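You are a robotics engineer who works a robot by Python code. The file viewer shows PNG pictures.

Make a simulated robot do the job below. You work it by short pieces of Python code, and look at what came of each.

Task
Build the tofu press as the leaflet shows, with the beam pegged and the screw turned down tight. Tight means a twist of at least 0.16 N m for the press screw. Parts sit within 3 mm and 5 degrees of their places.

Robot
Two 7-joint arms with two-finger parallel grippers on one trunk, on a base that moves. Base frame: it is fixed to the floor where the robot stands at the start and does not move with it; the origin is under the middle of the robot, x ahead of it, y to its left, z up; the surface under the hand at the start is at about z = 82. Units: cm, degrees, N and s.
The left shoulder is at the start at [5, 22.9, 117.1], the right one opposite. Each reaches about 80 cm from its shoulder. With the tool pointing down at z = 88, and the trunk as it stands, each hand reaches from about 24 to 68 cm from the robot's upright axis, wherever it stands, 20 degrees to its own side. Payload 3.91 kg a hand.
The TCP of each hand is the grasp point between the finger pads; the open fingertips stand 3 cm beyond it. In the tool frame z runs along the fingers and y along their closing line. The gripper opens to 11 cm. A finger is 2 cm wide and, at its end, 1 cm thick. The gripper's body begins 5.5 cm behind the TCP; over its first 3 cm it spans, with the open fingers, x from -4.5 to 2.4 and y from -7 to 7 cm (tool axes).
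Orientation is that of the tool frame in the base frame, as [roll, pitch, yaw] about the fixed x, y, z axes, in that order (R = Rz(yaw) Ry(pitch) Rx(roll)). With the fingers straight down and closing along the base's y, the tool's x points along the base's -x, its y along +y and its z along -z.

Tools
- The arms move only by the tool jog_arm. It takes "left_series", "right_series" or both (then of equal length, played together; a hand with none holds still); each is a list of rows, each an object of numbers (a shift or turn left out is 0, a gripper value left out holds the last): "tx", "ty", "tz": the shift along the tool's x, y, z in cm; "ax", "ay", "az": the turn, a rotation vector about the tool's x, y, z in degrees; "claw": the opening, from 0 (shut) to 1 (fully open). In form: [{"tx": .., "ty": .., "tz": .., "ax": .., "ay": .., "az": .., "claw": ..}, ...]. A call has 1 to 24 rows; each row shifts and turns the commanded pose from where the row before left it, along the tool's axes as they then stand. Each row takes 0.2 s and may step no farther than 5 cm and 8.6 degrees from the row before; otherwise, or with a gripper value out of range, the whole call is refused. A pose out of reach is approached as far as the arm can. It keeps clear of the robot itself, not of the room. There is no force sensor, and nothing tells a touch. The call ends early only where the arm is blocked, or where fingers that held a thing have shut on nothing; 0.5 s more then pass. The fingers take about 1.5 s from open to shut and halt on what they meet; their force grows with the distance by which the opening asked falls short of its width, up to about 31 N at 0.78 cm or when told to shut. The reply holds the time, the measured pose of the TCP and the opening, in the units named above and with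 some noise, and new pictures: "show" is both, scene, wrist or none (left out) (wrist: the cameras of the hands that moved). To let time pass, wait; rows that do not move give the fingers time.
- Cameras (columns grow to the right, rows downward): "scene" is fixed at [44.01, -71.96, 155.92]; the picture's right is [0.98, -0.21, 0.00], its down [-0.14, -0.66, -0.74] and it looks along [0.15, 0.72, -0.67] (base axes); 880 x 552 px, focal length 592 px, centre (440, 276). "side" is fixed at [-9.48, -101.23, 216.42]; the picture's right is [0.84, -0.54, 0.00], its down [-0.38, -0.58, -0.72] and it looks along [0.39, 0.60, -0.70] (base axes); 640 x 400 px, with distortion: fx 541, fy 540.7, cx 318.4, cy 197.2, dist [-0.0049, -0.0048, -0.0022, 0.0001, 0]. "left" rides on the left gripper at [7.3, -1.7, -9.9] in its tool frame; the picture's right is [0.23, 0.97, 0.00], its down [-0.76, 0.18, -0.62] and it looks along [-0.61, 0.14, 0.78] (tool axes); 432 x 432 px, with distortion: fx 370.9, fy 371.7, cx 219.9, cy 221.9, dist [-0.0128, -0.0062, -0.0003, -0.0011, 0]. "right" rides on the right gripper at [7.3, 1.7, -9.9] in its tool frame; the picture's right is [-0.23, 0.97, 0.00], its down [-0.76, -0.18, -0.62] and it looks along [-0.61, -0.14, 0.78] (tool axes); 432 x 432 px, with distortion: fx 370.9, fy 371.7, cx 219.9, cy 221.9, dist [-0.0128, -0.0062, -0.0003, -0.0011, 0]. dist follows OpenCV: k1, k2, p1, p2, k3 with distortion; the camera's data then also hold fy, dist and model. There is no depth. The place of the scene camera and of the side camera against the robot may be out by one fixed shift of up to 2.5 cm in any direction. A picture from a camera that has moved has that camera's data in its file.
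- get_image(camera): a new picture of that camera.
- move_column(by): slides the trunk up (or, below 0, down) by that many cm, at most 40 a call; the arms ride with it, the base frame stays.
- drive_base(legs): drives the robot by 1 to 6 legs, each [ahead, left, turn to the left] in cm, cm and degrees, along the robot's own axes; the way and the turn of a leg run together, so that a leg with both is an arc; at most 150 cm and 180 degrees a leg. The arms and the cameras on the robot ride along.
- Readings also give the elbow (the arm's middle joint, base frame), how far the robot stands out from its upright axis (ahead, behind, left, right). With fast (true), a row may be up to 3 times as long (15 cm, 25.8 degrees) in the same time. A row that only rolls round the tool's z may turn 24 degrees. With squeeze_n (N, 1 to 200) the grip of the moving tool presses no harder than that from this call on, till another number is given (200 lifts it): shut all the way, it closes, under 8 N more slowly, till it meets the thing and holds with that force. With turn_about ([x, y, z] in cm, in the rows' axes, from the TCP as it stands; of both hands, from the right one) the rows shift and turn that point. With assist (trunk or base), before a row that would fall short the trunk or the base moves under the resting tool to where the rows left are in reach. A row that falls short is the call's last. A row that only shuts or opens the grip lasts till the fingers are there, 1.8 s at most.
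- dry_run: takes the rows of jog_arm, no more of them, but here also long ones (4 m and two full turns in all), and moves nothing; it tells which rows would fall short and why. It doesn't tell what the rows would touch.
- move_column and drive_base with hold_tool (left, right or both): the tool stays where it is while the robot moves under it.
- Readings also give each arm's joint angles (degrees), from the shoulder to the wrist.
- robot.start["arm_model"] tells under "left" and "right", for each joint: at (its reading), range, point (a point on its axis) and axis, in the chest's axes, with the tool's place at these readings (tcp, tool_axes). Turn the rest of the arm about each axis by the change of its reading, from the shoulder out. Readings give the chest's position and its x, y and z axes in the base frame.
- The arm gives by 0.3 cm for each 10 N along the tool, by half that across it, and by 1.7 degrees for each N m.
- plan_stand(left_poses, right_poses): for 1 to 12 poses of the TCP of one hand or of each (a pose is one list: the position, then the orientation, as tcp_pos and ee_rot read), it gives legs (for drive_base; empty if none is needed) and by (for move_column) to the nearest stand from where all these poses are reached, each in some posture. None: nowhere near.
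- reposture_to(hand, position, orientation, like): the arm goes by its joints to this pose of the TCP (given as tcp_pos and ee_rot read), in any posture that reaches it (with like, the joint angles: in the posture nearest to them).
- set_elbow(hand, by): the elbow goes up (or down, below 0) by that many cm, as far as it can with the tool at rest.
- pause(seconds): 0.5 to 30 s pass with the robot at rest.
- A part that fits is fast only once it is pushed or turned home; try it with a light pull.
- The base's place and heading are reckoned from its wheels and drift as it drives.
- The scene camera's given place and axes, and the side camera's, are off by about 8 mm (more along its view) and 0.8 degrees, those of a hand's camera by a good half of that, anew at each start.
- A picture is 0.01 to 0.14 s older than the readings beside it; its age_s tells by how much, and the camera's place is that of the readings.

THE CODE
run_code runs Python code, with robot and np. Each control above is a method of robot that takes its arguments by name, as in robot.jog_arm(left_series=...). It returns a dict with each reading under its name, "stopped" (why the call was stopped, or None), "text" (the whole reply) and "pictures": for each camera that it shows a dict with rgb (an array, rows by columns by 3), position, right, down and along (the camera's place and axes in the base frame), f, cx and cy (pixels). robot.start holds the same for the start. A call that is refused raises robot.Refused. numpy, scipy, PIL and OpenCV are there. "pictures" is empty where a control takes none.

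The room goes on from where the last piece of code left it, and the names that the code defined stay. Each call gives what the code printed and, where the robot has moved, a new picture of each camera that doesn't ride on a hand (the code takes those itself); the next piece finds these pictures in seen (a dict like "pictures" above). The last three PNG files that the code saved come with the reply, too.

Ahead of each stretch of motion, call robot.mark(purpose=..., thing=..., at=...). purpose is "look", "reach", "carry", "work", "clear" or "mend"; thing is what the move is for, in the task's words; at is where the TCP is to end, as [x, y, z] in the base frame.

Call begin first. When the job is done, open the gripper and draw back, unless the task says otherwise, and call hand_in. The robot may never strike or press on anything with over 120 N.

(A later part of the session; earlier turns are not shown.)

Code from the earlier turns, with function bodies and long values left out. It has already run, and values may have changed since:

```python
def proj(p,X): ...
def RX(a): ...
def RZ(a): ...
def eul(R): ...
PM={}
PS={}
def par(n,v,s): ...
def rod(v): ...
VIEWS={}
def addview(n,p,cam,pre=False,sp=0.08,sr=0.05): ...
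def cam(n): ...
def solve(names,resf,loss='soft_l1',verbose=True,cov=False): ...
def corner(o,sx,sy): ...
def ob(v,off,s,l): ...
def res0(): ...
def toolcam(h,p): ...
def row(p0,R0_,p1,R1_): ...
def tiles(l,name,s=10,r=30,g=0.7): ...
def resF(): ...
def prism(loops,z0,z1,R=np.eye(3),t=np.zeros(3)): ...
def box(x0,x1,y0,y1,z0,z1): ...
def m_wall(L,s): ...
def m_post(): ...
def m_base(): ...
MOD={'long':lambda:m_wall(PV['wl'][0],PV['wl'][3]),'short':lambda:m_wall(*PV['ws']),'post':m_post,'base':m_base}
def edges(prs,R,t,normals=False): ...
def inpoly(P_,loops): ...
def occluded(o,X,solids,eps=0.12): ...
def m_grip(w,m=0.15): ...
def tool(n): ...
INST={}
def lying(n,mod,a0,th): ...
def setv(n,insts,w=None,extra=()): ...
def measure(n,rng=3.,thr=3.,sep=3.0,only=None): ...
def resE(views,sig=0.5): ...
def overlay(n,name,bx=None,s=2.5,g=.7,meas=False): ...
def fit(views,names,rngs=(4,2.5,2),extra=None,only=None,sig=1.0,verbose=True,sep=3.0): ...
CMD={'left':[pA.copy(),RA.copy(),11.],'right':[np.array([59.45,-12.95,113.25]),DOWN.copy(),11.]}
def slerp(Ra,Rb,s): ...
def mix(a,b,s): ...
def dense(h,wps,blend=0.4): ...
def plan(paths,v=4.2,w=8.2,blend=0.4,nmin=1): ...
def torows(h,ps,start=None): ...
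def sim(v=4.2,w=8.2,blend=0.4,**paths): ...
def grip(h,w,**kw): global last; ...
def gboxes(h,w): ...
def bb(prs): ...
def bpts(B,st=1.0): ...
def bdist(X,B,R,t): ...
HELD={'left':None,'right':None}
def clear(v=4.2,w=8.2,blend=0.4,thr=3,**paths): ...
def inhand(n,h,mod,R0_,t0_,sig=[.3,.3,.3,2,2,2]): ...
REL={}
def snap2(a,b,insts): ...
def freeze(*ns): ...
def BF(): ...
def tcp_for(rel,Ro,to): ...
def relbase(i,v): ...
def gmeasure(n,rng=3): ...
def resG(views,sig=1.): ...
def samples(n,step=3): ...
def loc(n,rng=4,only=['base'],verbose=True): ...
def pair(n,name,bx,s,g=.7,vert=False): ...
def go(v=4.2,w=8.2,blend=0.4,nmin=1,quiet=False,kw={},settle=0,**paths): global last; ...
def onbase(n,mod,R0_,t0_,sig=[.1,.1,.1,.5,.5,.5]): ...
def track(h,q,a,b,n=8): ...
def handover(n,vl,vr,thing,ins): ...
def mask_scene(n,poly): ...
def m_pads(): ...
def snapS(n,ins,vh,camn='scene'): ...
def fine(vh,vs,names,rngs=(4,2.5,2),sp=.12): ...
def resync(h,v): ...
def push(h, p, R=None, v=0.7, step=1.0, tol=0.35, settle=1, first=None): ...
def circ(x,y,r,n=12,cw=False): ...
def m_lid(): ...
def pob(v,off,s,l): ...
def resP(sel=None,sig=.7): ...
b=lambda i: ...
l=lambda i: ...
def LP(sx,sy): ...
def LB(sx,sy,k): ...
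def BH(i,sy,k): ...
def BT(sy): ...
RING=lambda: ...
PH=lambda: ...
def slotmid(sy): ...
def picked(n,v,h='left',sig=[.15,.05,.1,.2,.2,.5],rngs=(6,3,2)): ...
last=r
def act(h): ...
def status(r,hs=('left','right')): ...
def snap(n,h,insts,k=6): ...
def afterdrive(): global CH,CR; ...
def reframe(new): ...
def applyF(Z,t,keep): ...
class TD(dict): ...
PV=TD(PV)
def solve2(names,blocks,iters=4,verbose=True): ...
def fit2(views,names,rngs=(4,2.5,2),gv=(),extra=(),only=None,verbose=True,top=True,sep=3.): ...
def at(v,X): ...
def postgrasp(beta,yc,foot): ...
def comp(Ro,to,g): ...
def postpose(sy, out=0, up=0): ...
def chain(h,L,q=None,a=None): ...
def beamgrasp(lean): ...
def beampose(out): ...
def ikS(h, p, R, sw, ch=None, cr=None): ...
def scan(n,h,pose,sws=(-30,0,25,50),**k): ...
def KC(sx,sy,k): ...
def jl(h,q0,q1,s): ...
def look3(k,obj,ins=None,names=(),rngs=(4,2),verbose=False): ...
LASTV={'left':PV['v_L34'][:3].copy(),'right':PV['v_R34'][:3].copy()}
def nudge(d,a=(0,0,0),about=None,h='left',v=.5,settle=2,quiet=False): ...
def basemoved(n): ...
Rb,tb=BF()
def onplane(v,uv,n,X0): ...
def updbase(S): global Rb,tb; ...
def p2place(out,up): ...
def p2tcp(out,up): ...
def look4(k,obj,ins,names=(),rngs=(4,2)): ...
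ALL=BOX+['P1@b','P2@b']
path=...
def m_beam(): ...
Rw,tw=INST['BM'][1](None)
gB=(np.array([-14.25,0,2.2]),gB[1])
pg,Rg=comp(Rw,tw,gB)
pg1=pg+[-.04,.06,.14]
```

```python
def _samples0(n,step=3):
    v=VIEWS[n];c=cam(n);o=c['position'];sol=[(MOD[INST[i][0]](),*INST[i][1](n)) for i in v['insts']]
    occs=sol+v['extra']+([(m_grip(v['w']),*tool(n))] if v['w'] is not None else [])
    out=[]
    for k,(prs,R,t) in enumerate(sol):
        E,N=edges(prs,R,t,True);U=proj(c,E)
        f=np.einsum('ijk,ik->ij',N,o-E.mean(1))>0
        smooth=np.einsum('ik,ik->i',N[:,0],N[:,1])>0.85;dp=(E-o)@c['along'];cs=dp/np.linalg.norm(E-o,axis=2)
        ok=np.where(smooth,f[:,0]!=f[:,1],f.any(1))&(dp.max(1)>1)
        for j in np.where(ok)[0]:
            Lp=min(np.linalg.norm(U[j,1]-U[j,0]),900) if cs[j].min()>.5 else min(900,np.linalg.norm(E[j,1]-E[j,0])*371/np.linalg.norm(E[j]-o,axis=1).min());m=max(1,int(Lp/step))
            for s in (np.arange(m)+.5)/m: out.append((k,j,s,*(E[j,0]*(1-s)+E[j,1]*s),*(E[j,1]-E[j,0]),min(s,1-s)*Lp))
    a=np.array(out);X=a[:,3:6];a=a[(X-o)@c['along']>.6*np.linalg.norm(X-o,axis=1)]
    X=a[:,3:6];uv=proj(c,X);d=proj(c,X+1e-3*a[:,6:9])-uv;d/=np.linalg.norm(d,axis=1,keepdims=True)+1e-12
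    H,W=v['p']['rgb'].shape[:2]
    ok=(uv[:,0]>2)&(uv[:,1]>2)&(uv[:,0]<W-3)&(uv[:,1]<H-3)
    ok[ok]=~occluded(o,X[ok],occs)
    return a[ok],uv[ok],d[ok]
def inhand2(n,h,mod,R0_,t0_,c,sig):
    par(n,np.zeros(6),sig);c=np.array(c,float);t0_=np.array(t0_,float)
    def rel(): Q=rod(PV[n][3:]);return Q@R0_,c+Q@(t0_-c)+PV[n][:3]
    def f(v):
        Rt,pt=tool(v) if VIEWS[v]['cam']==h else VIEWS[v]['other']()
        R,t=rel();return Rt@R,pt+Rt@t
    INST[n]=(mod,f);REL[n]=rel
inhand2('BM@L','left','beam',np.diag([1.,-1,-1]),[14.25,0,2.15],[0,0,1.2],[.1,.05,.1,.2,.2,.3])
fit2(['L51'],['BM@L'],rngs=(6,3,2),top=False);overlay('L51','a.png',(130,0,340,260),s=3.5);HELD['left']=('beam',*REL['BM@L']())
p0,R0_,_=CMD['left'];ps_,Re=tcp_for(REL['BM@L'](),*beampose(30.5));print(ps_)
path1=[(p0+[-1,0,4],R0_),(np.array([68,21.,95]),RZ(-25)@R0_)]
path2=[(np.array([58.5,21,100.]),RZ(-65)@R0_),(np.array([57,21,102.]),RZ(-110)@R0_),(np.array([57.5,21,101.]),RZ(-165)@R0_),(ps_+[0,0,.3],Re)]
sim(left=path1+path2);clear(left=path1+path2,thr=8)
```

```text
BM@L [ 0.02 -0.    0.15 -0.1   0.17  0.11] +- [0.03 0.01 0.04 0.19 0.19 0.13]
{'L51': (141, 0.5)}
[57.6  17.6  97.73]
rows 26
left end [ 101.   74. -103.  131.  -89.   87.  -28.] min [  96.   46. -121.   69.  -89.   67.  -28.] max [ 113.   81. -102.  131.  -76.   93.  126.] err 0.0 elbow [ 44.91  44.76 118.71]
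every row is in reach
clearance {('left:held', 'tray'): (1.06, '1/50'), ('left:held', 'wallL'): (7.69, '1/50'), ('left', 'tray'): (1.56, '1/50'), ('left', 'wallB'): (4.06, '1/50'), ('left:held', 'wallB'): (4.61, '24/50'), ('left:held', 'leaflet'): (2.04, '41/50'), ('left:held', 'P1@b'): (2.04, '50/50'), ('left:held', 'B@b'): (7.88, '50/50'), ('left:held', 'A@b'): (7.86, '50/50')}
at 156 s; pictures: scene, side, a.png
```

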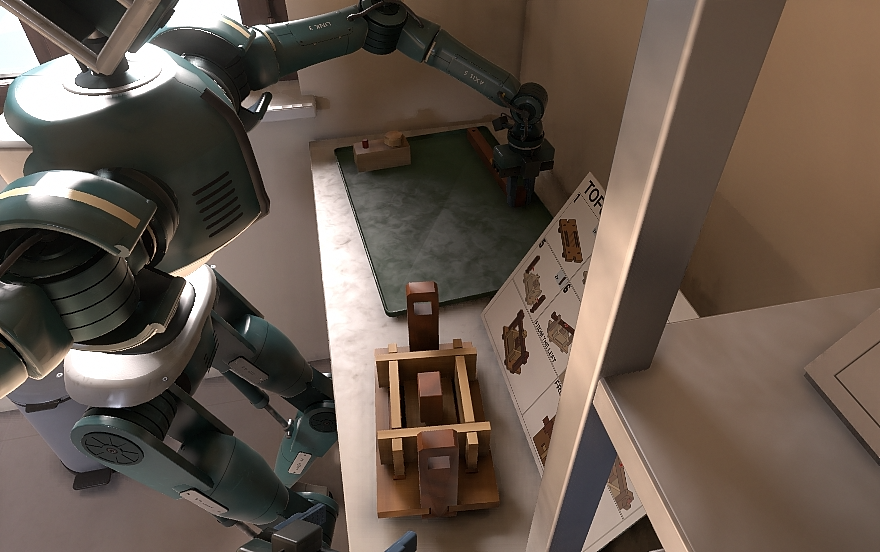

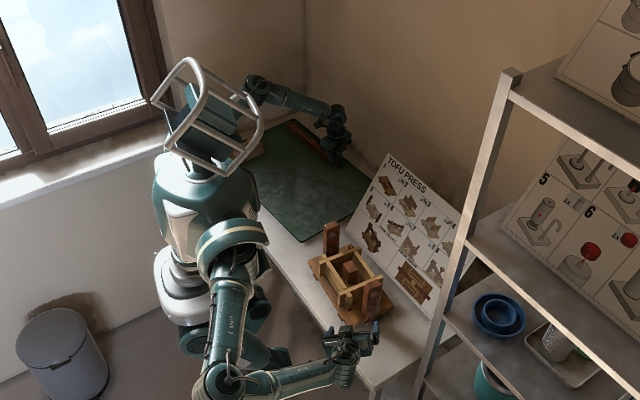

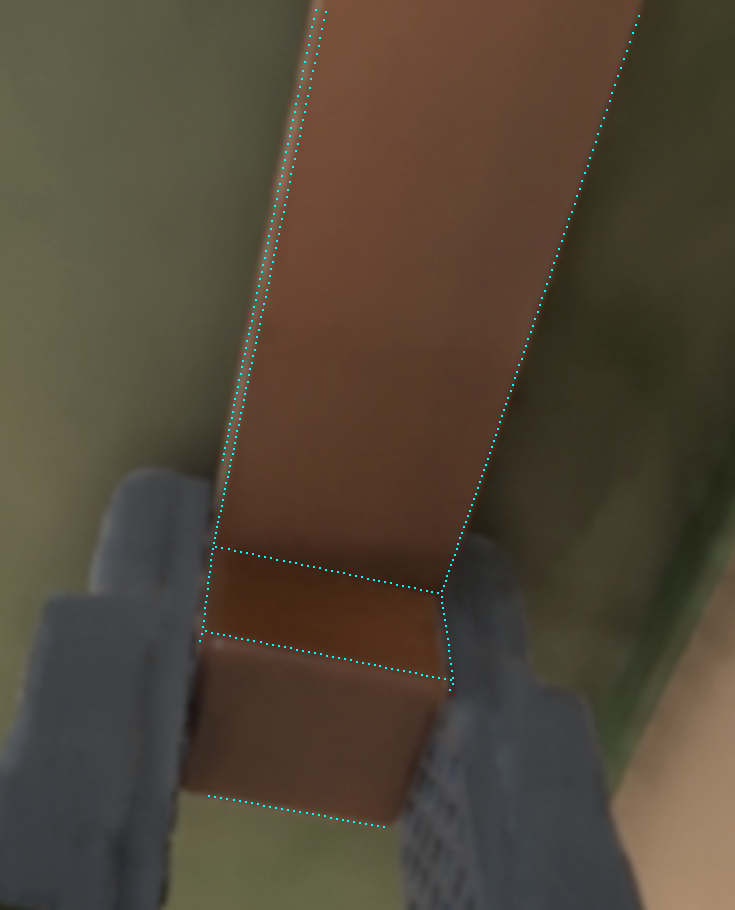

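```python
robot.mark(purpose='carry',thing='beam to the left post window',at=ps_.tolist())
go(left=path1,v=3,settle=1)
def lookB(k,ins=(),names=('BM@L',),rngs=(8,4,2),R=True):
    L,Rn,S=f'L{k}',f'R{k}',f'S{k}';ins=list(ins)+['BM@L']
    snap2(L,Rn,ins);snap(S,'scene',ins,10);VIEWS[S]['other']=lambda:tool(L);VIEWS[S]['extra']=[(m_grip(last['left_width']),*tool(L))]
    PV['v_'+Rn]=PV['v_R50'].copy();PM['v_'+Rn]=PV['v_R50'].copy();PS['v_'+Rn][:3]=.1
    return L,Rn,S
L,Rn,S=lookB(52,ALL)
overlay(S,'a.png',(380,40,600,220),5);overlay(L,'b.png',(130,0,340,260),s=3.5)
```

```text
left p [67.94 20.97 94.76] err [-0.06 -0.03 -0.24] fk err [-0.   -0.12 -0.08] rot err [-0.02  0.22 -0.14] w 2.34 
   q [110.5, 65.7, -121.3, 107.0, -85.3, 75.7, 120.4] elbow [48.45, 42.27, 121.05]
t 157.5 chest [18.94, -2.99, 117.15] stopped None
at 158 s; pictures: scene, side, a.png, b.png
```

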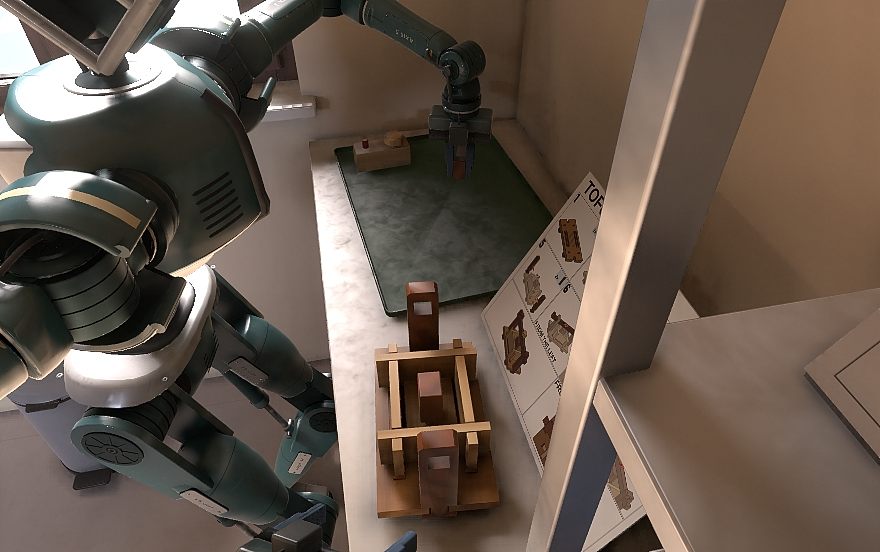

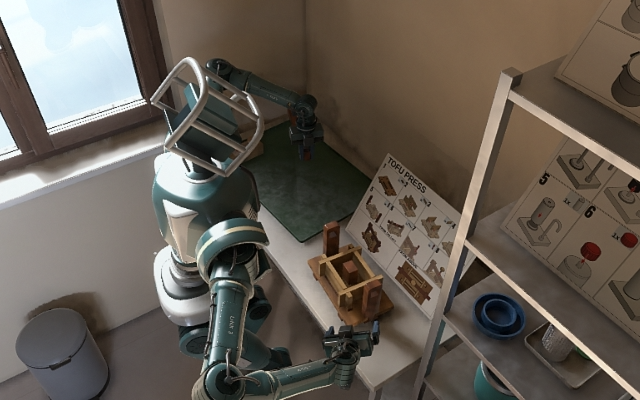

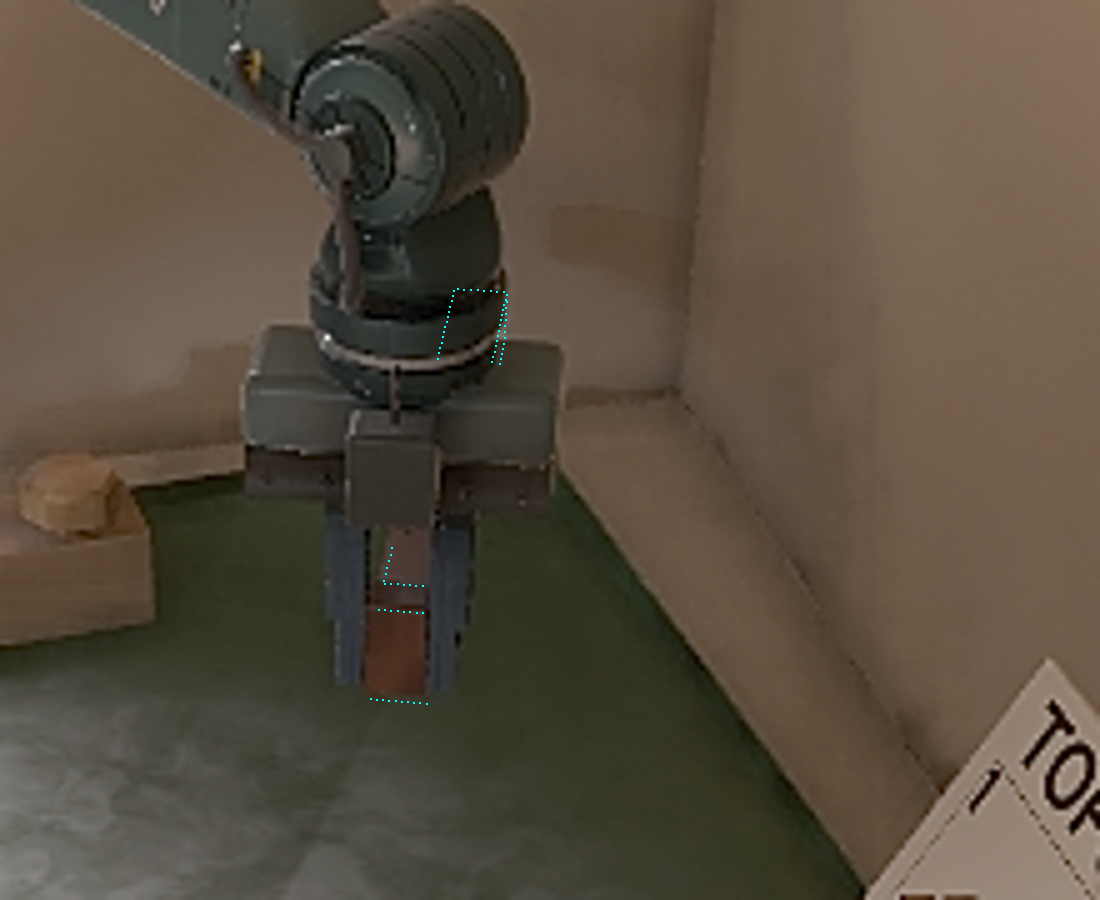

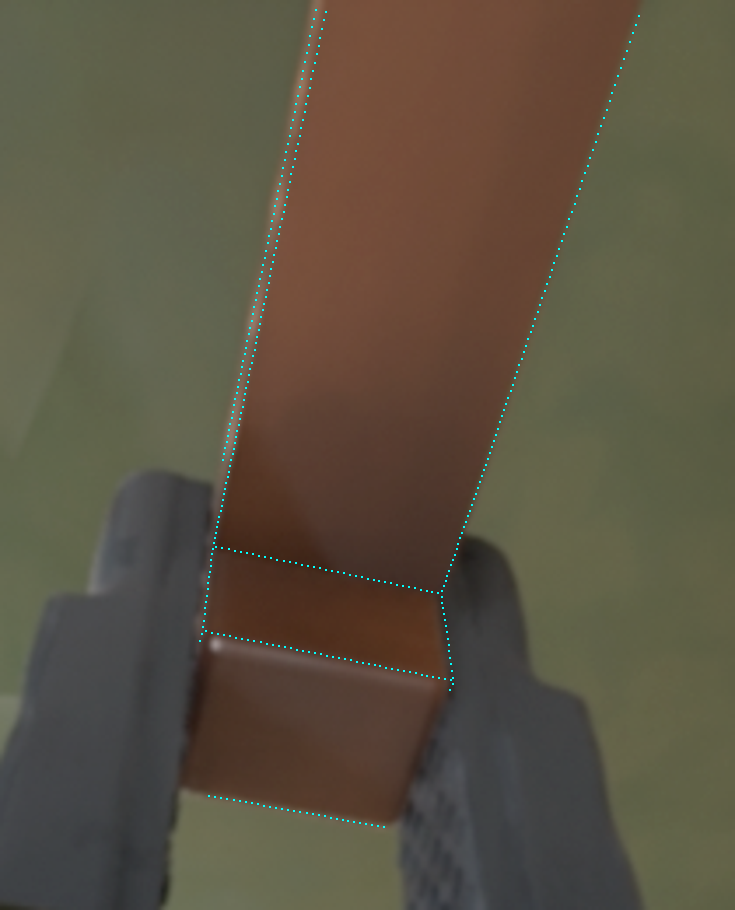

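```python
ps_,Re=tcp_for(REL['BM@L'](),*beampose(30.2));ps_=ps_-[0,.15,0]
path2=[(np.array([58.5,21.5,100.]),RZ(-65)@R0_),(np.array([57,22,102.5]),RZ(-110)@R0_),(np.array([57.3,22.3,101.5]),RZ(-168)@R0_),(ps_+[0,0,.3],Re)]
clear(left=path2,thr=8)
go(left=path2,w=8,settle=2)
L,Rn,S=lookB(53,ALL)
pair(S,'a.png',(360,130,480,340),5);pair(Rn,'b.png',(280,180,400,270),6);overlay(L,'c.png',s=2)
```

```text
clearance {('left:held', 'wallB'): (4.61, '16/42'), ('left:held', 'leaflet'): (3.27, '33/42'), ('left:held', 'P1@b'): (1.59, '42/42'), ('left:held', 'B@b'): (7.5, '42/42'), ('left:held', 'A@b'): (7.5, '42/42')}
left p [57.52 17.16 97.95] err [-0.05  0.01 -0.08] fk err [-0.05 -0.04 -0.03] rot err [ 0.12 -0.11 -0.22] w 2.34 
   q [114.9, 71.9, -117.8, 131.5, -87.3, 82.2, -27.0] elbow [45.25, 44.36, 121.19]
t 163.3 chest [19.07, -3.02, 117.03] stopped None
at 163 s; pictures: scene, side, a.png, b.png, c.png
```

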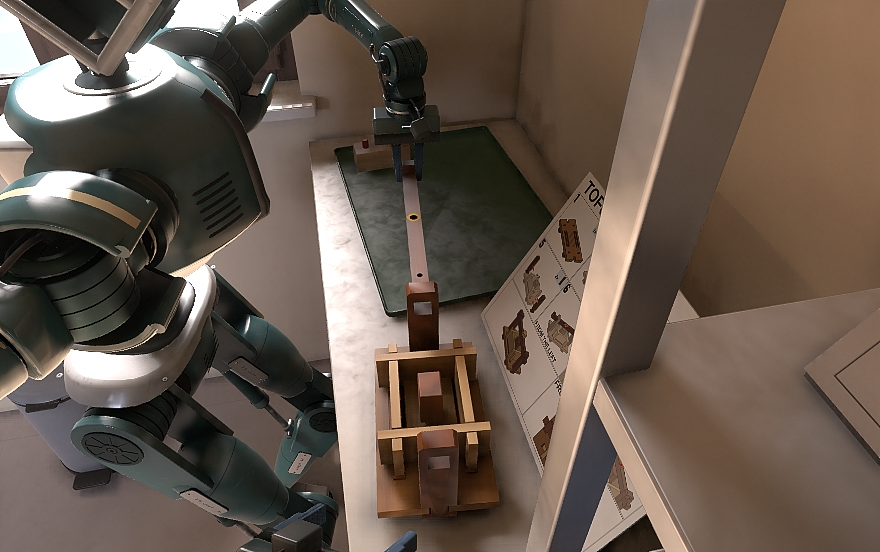

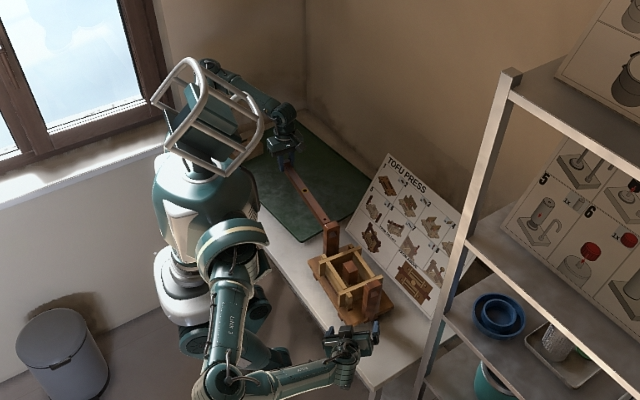

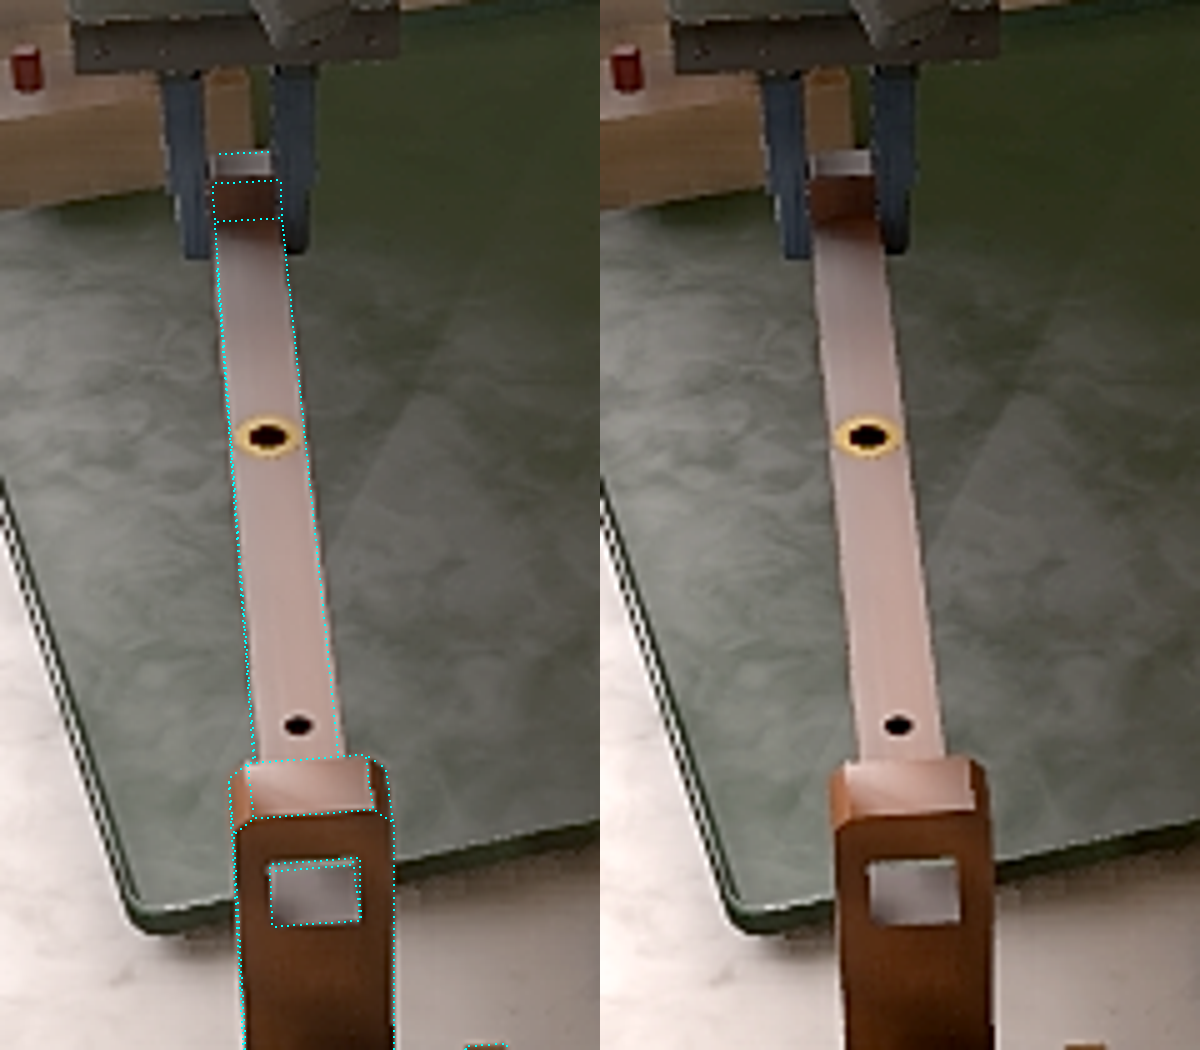

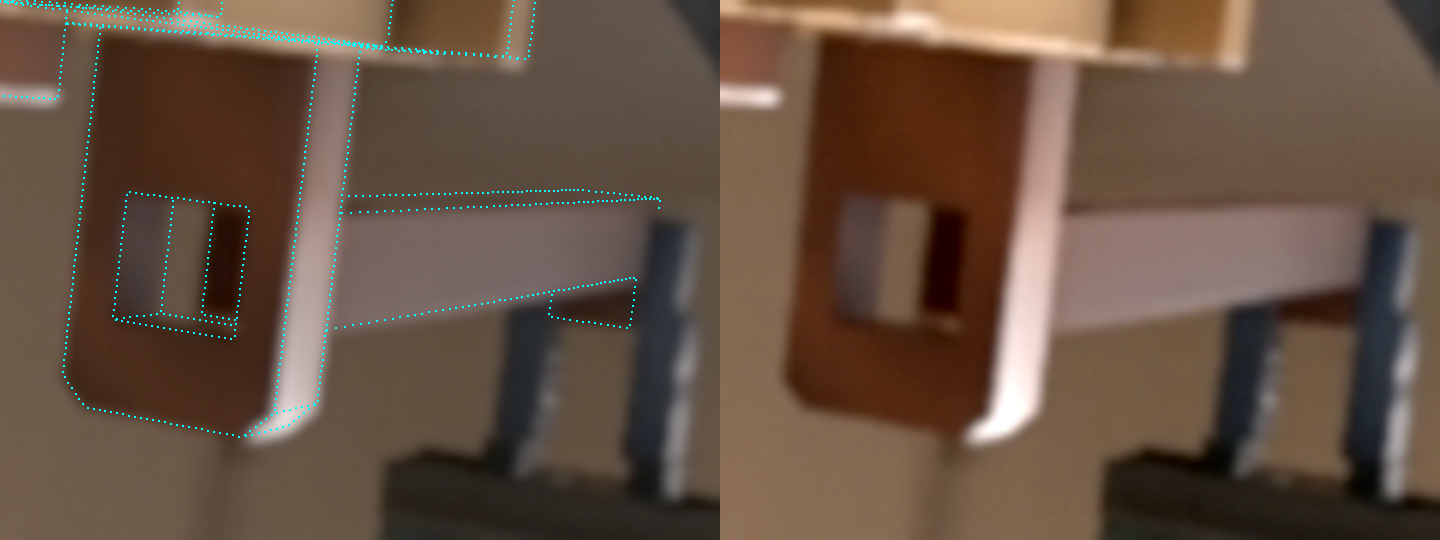

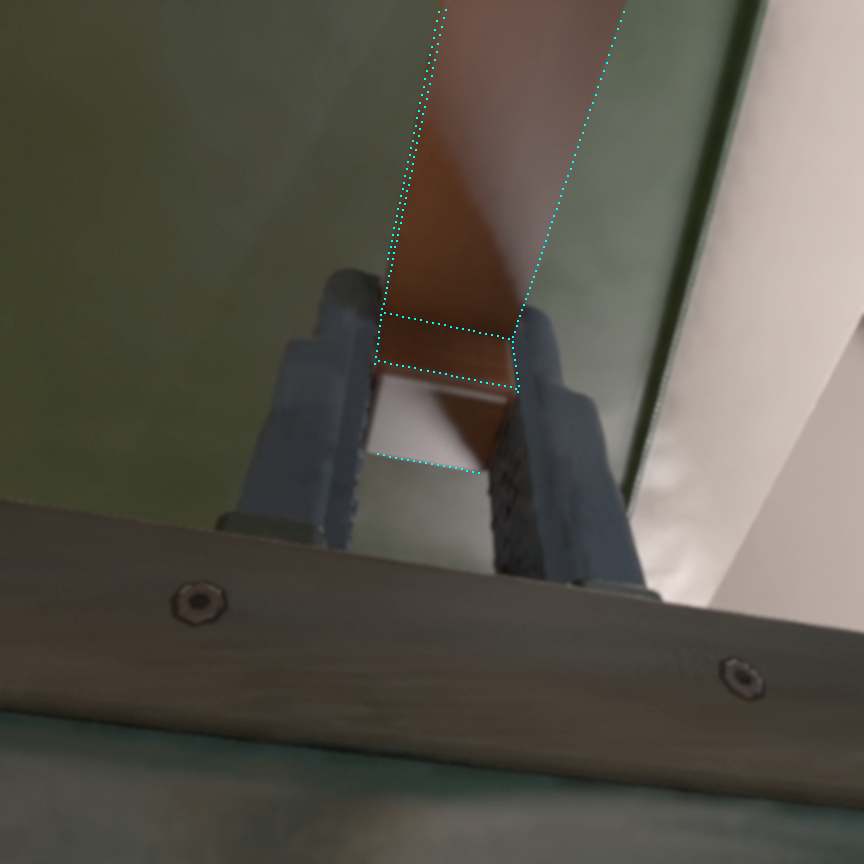

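```python
def fitB(k,rngs=(4,2.5,2),posts=('P1@b',)):
    L,Rn,S=f'L{k}',f'R{k}',f'S{k}'
    PS['v_'+L]=np.array([.15,.15,.15,.4,.3,.4])
    if 'LB' in LASTV: PV['v_'+L]=LASTV['LB'].copy()
    PS['v_'+Rn]=np.array([.1,.1,.1,.15,.15,.15])
    fit2([Rn,S],['v_'+L,'v_'+Rn]+list(posts),rngs=rngs,top=False,verbose=False);LASTV['LB']=PV['v_'+L].copy()
    print('vL',PV['v_'+L],'vR',PV['v_'+Rn],{n:round(float(np.median(abs(resE([n],1))))*1.48,2) for n in(Rn,S)},'base moved',basemoved(S))
    R,t=INST['BM@L'][1](L);tip=Rb.T@(t+R@[PV['bm'][2],0,0]-tb);hd=Rb.T@(t+R@[-PV['bm'][3],0,0]-tb)
    print('tip',tip,'head',hd,'rot',relbase('BM@L',L)[1])
    for P in('P1@b','P2@b'):
        Rp_,tp_=INST[P][1](S);w=Rb.T@(tp_+Rp_@[0,PV['pd'][6],0]-tb);print(P,'window',w,relbase(P,S))
    return tip,hd
tip,hd=fitB(53)
pair('S53','a.png',(395,255,450,330),11);pair('R53','b.png',(285,200,365,260),12,vert=True)
```

```text
vL [-0.01  0.12  0.11 -0.02  0.08  0.42] vR [ 0.07 -0.1   0.05 -0.09  0.11  0.26] {'R53': 0.33, 'S53': 0.31} base moved [0.01 0.03 0.   0.03]
tip [-0.07 14.69 10.58] head [-0.1  43.19 10.65] rot [ 0.14 -0.03  0.06]
P1@b window [-0.01 11.94 10.3 ] (array([-0.01, 11.95,  0.04]), array([0.02, 0.05, 0.66]))
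P2@b window [  0.03 -11.95  10.34] (array([  0.02, -11.93,   0.08]), array([ 0.09,  0.08, -0.13]))
at 163 s; pictures: a.png, b.png
```

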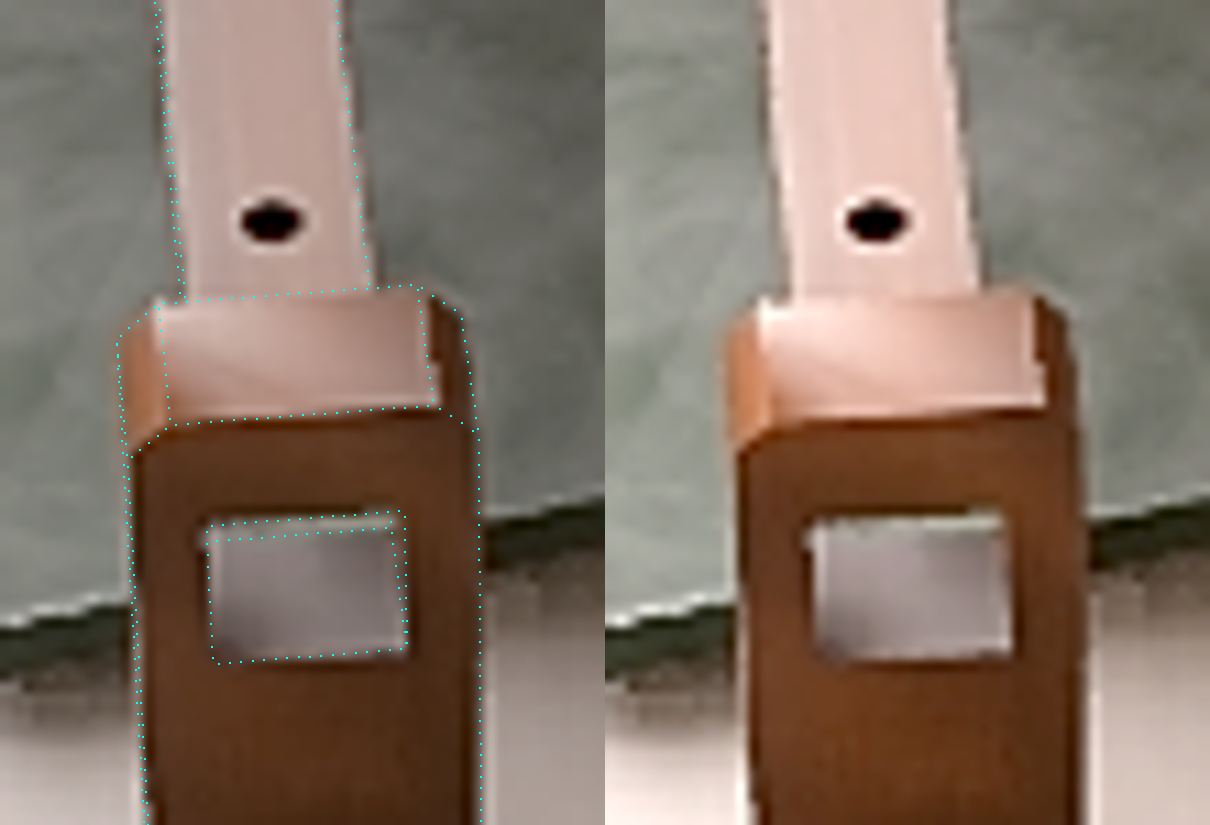

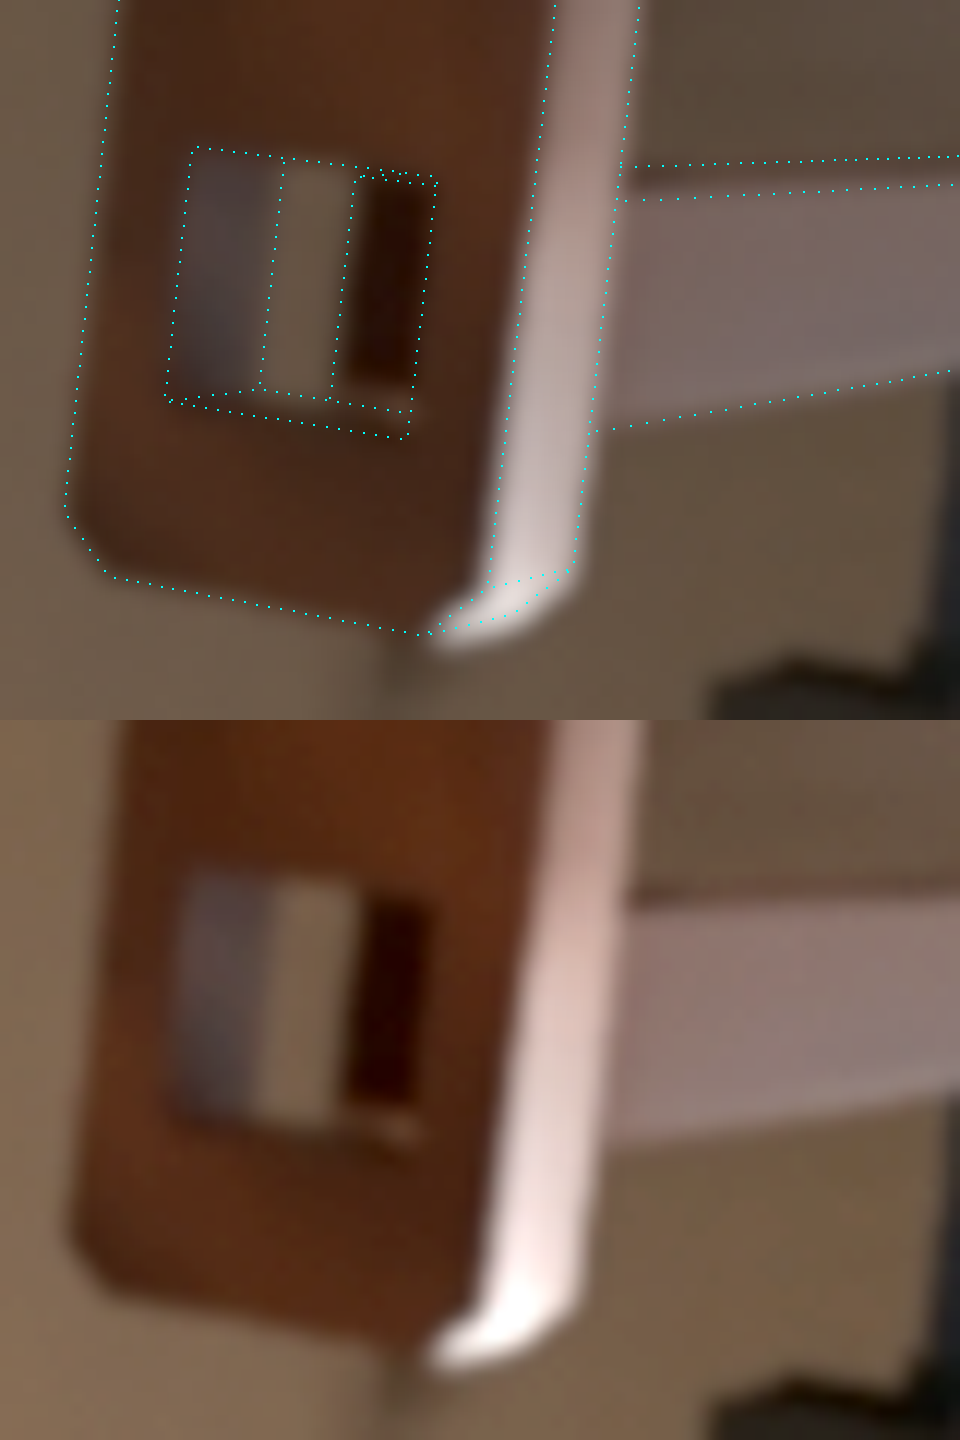

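```python
tipw=tb+Rb@tip
nudge([.06,-1.45,-.25],(-.1,0,-.05),about=tipw,v=.6,settle=2)
lookB(54,ALL);tip,hd=fitB(54)
pair('S54','a.png',(395,255,450,330),11);pair('R54','b.png',(285,200,365,260),12,vert=True)
```

```text
left p [57.48 15.66 97.69] err [-0.   -0.05 -0.04] fk err [ 0.02 -0.05 -0.05] rot err [ 0.12 -0.11 -0.27] w 2.34 
   q [113.6, 68.8, -117.3, 131.3, -87.3, 80.7, -24.3] elbow [46.68, 43.37, 121.29]
t 164.6 chest [19.07, -3.02, 117.03] stopped None
vL [-0.01  0.11  0.13 -0.01  0.04  0.53] vR [ 0.07 -0.1   0.05 -0.08  0.12  0.26] {'R54': 0.32, 'S54': 0.31} base moved [0.01 0.03 0.   0.03]
tip [ 0.14 13.18 10.33] head [ 0.05 41.68 10.36] rot [ 0.06 -0.01  0.18]
P1@b window [-0.01 11.94 10.32] (array([-0.01, 11.94,  0.06]), array([-0.01,  0.  ,  0.99]))
P2@b window [  0.03 -11.95  10.34] (array([  0.02, -11.93,   0.08]), array([ 0.09,  0.08, -0.13]))
at 165 s; pictures: scene, side, a.png, b.png
```

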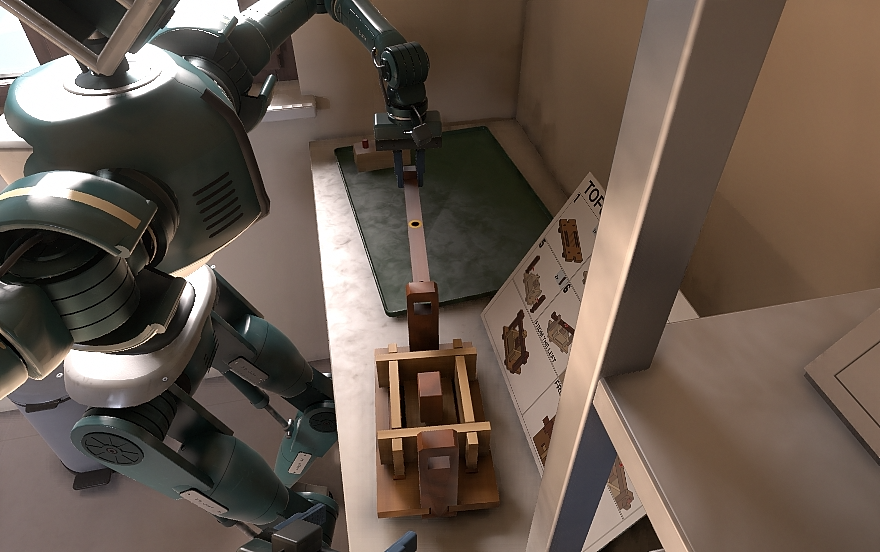

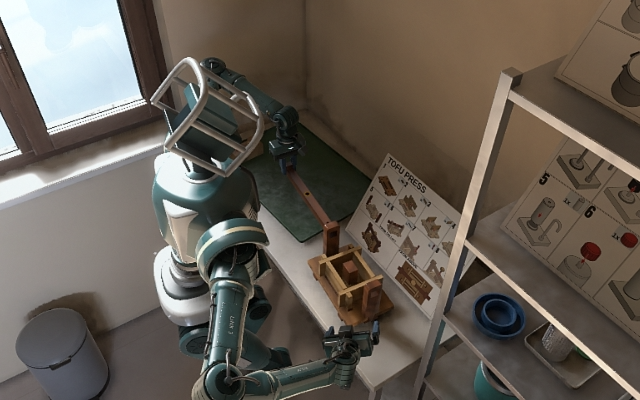

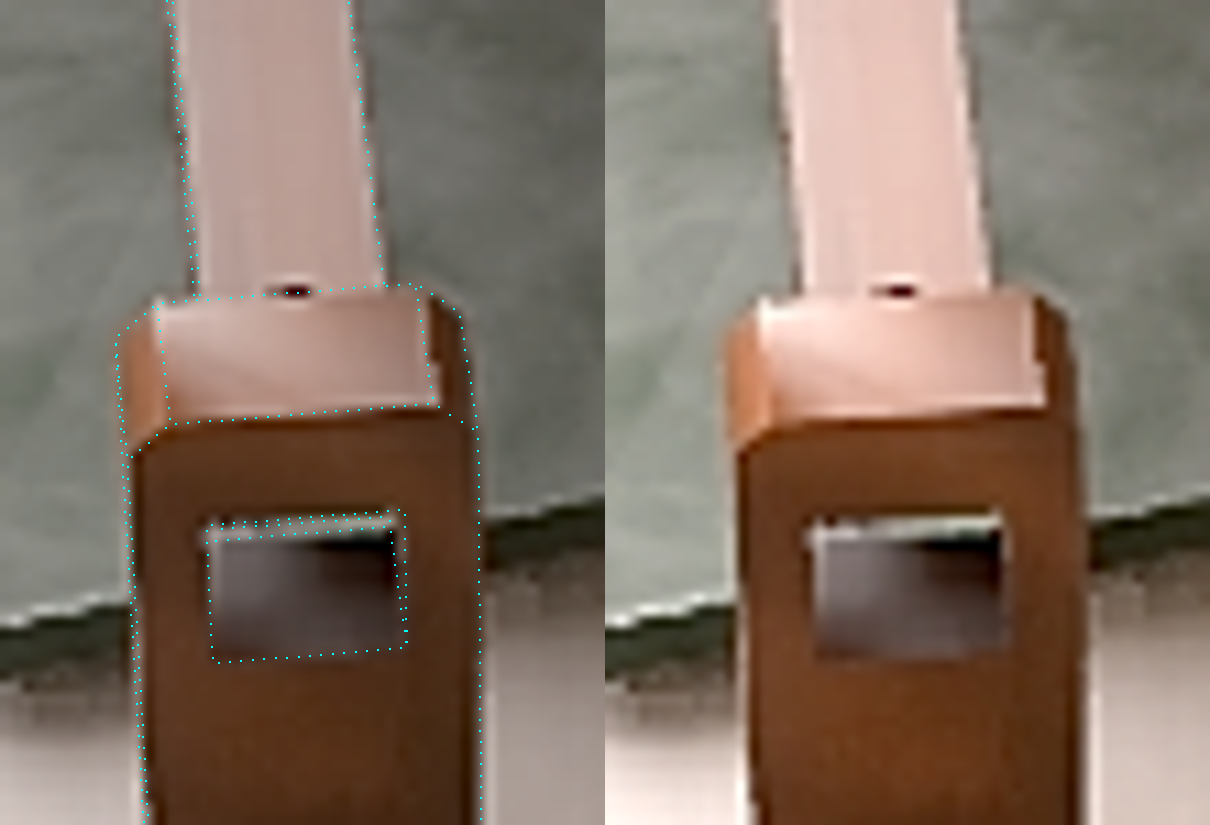

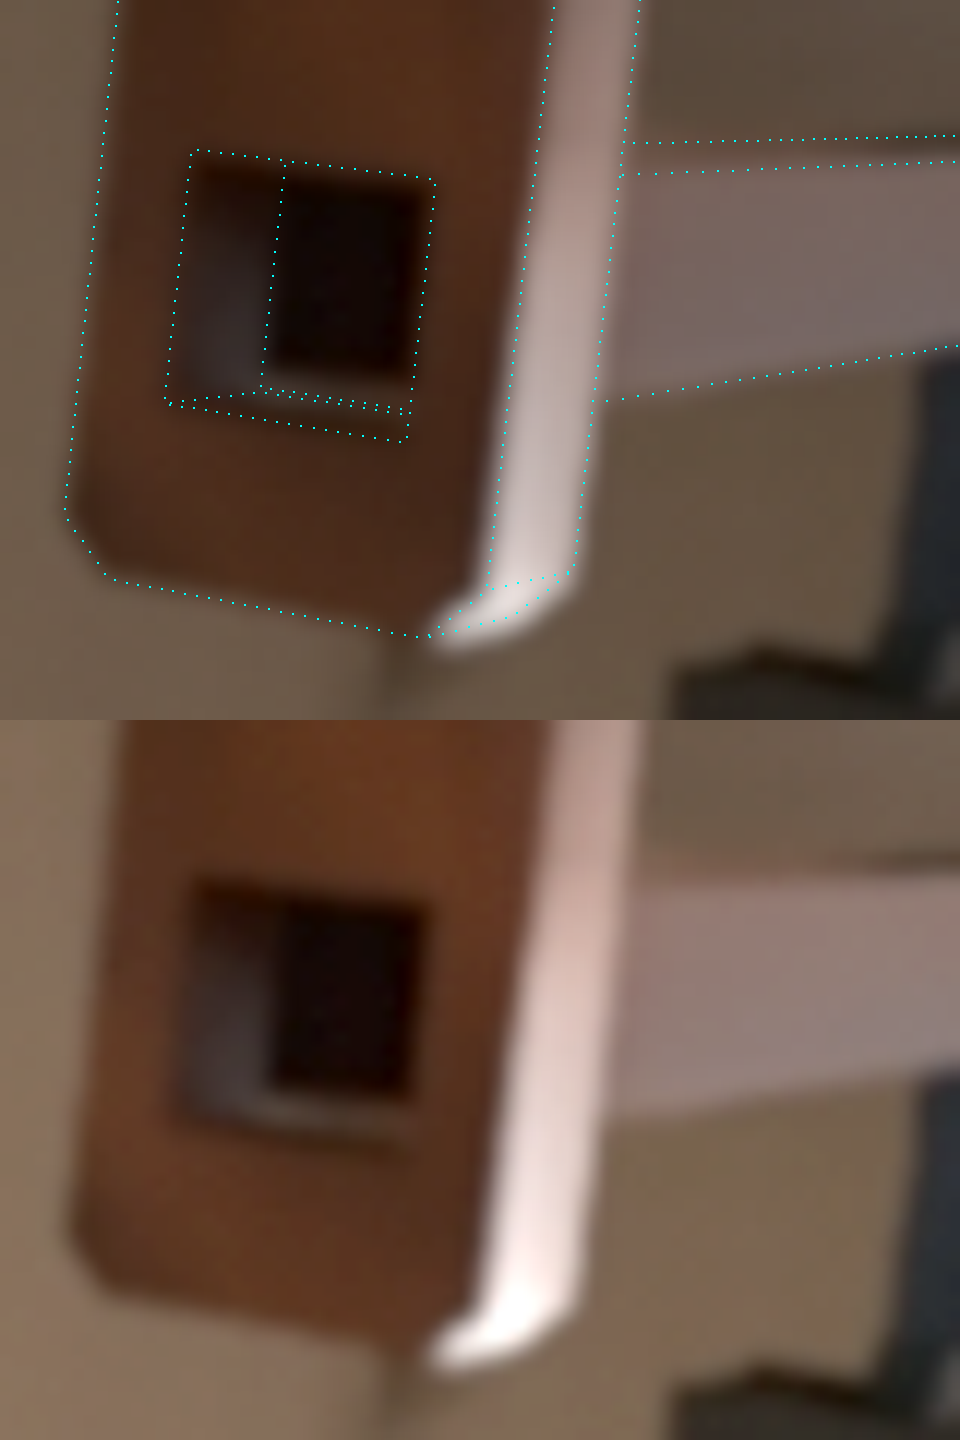

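```python
pe,_=tcp_for(REL['BM@L'](),*beampose(0))
robot.mark(purpose='work',thing='slide the beam through the posts',at=pe.tolist())
p,R,_=CMD['left']
go(left=[(p+Rb@[-.14,-.12,0.02],R),(p+Rb@[-.14,-.9,.02],R)],v=.25,settle=2)
lookB(55,ALL);tip,hd=fitB(55)
pair('S55','a.png',(395,255,450,330),11)
```

```text
left p [57.1  14.81 97.52] err [-0.14 -0.02 -0.23] fk err [-0.07 -0.02 -0.13] rot err [-0.16  0.12 -0.07] w 2.34 
   q [113.1, 67.3, -116.9, 131.8, -87.2, 80.1, -22.2] elbow [47.27, 42.89, 121.82]
t 166.3 chest [19.06, -3.02, 117.03] stopped None
vL [-0.01  0.11  0.14  0.03  0.04  0.35] vR [ 0.07 -0.1   0.05 -0.08  0.12  0.26] {'R55': 0.32, 'S55': 0.29} base moved [0.01 0.03 0.   0.04]
tip [-0.07 12.32 10.32] head [-0.2  40.82 10.27] rot [-0.09  0.03  0.27]
P1@b window [-0.03 11.94 10.31] (array([-0.02, 11.95,  0.05]), array([ 0.07, -0.06,  1.03]))
P2@b window [  0.03 -11.95  10.34] (array([  0.02, -11.93,   0.08]), array([ 0.09,  0.08, -0.13]))
at 166 s; pictures: scene, side, a.png
```

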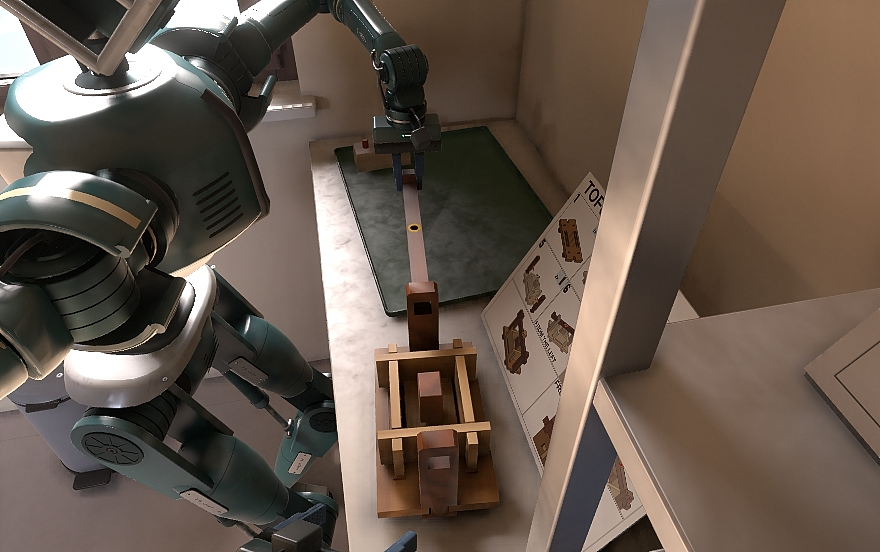

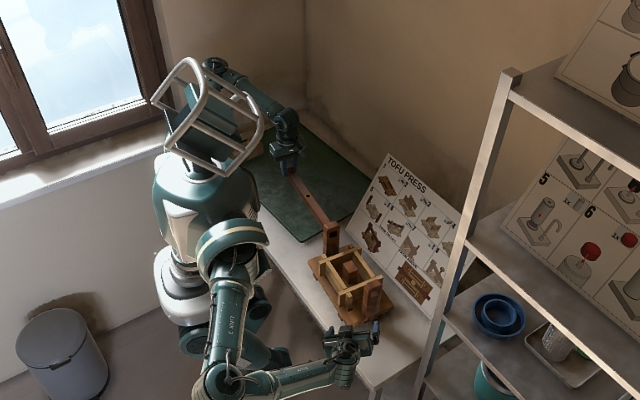

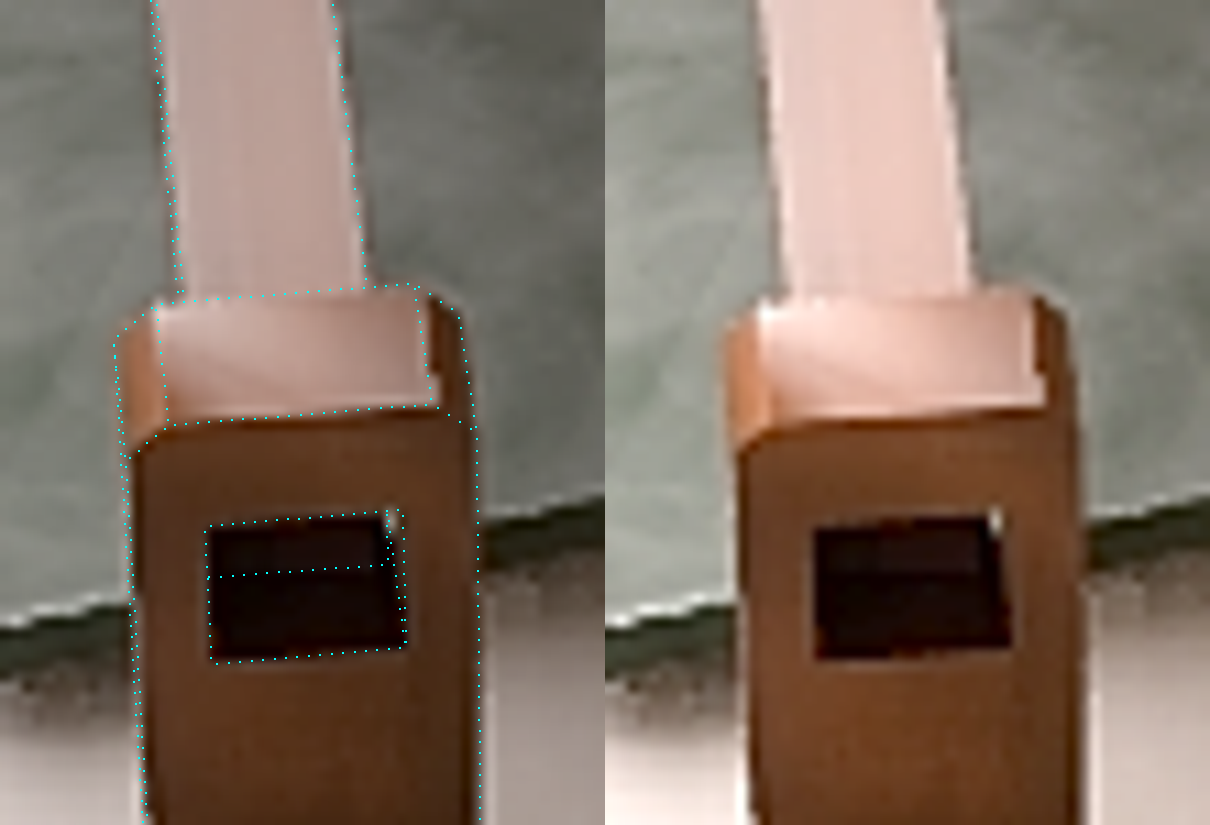

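```python
nudge([.04,-12,0.0],(.05,0,-.2),about=tb+Rb@tip,v=1.4,settle=1)
lookB(56,ALL);tip,hd=fitB(56)
pair('S56','a.png',(380,220,480,420),5);overlay('R56','b.png',(120,150,432,330),4)
```

```text
left p [56.07  2.88 97.66] err [ 0.11 -0.02 -0.12] fk err [-0.06  0.02 -0.11] rot err [-0.22  0.03  0.03] w 2.34 
   q [108.7, 41.6, -111.4, 126.2, -83.7, 74.8, -3.4] elbow [55.85, 31.72, 124.32]
t 168.8 chest [19.06, -3.0, 117.03] stopped None
vL [0.01 0.11 0.07 0.16 0.07 0.25] vR [ 0.1   0.06  0.07 -0.1   0.17  0.29] {'R56': 0.32, 'S56': 0.61} base moved [-0.   -0.12 -0.   -0.04]
tip [ 0.03  0.4  10.39] head [ 0.02 28.9  10.32] rot [-0.14  0.21  0.01]
P1@b window [-0.01 11.47 10.29] (array([-0.04, 11.89,  0.04]), array([2.33, 0.18, 0.81]))
P2@b window [  0.03 -11.95  10.34] (array([  0.02, -11.93,   0.08]), array([ 0.09,  0.08, -0.13]))
at 169 s; pictures: scene, side, a.png, b.png
```

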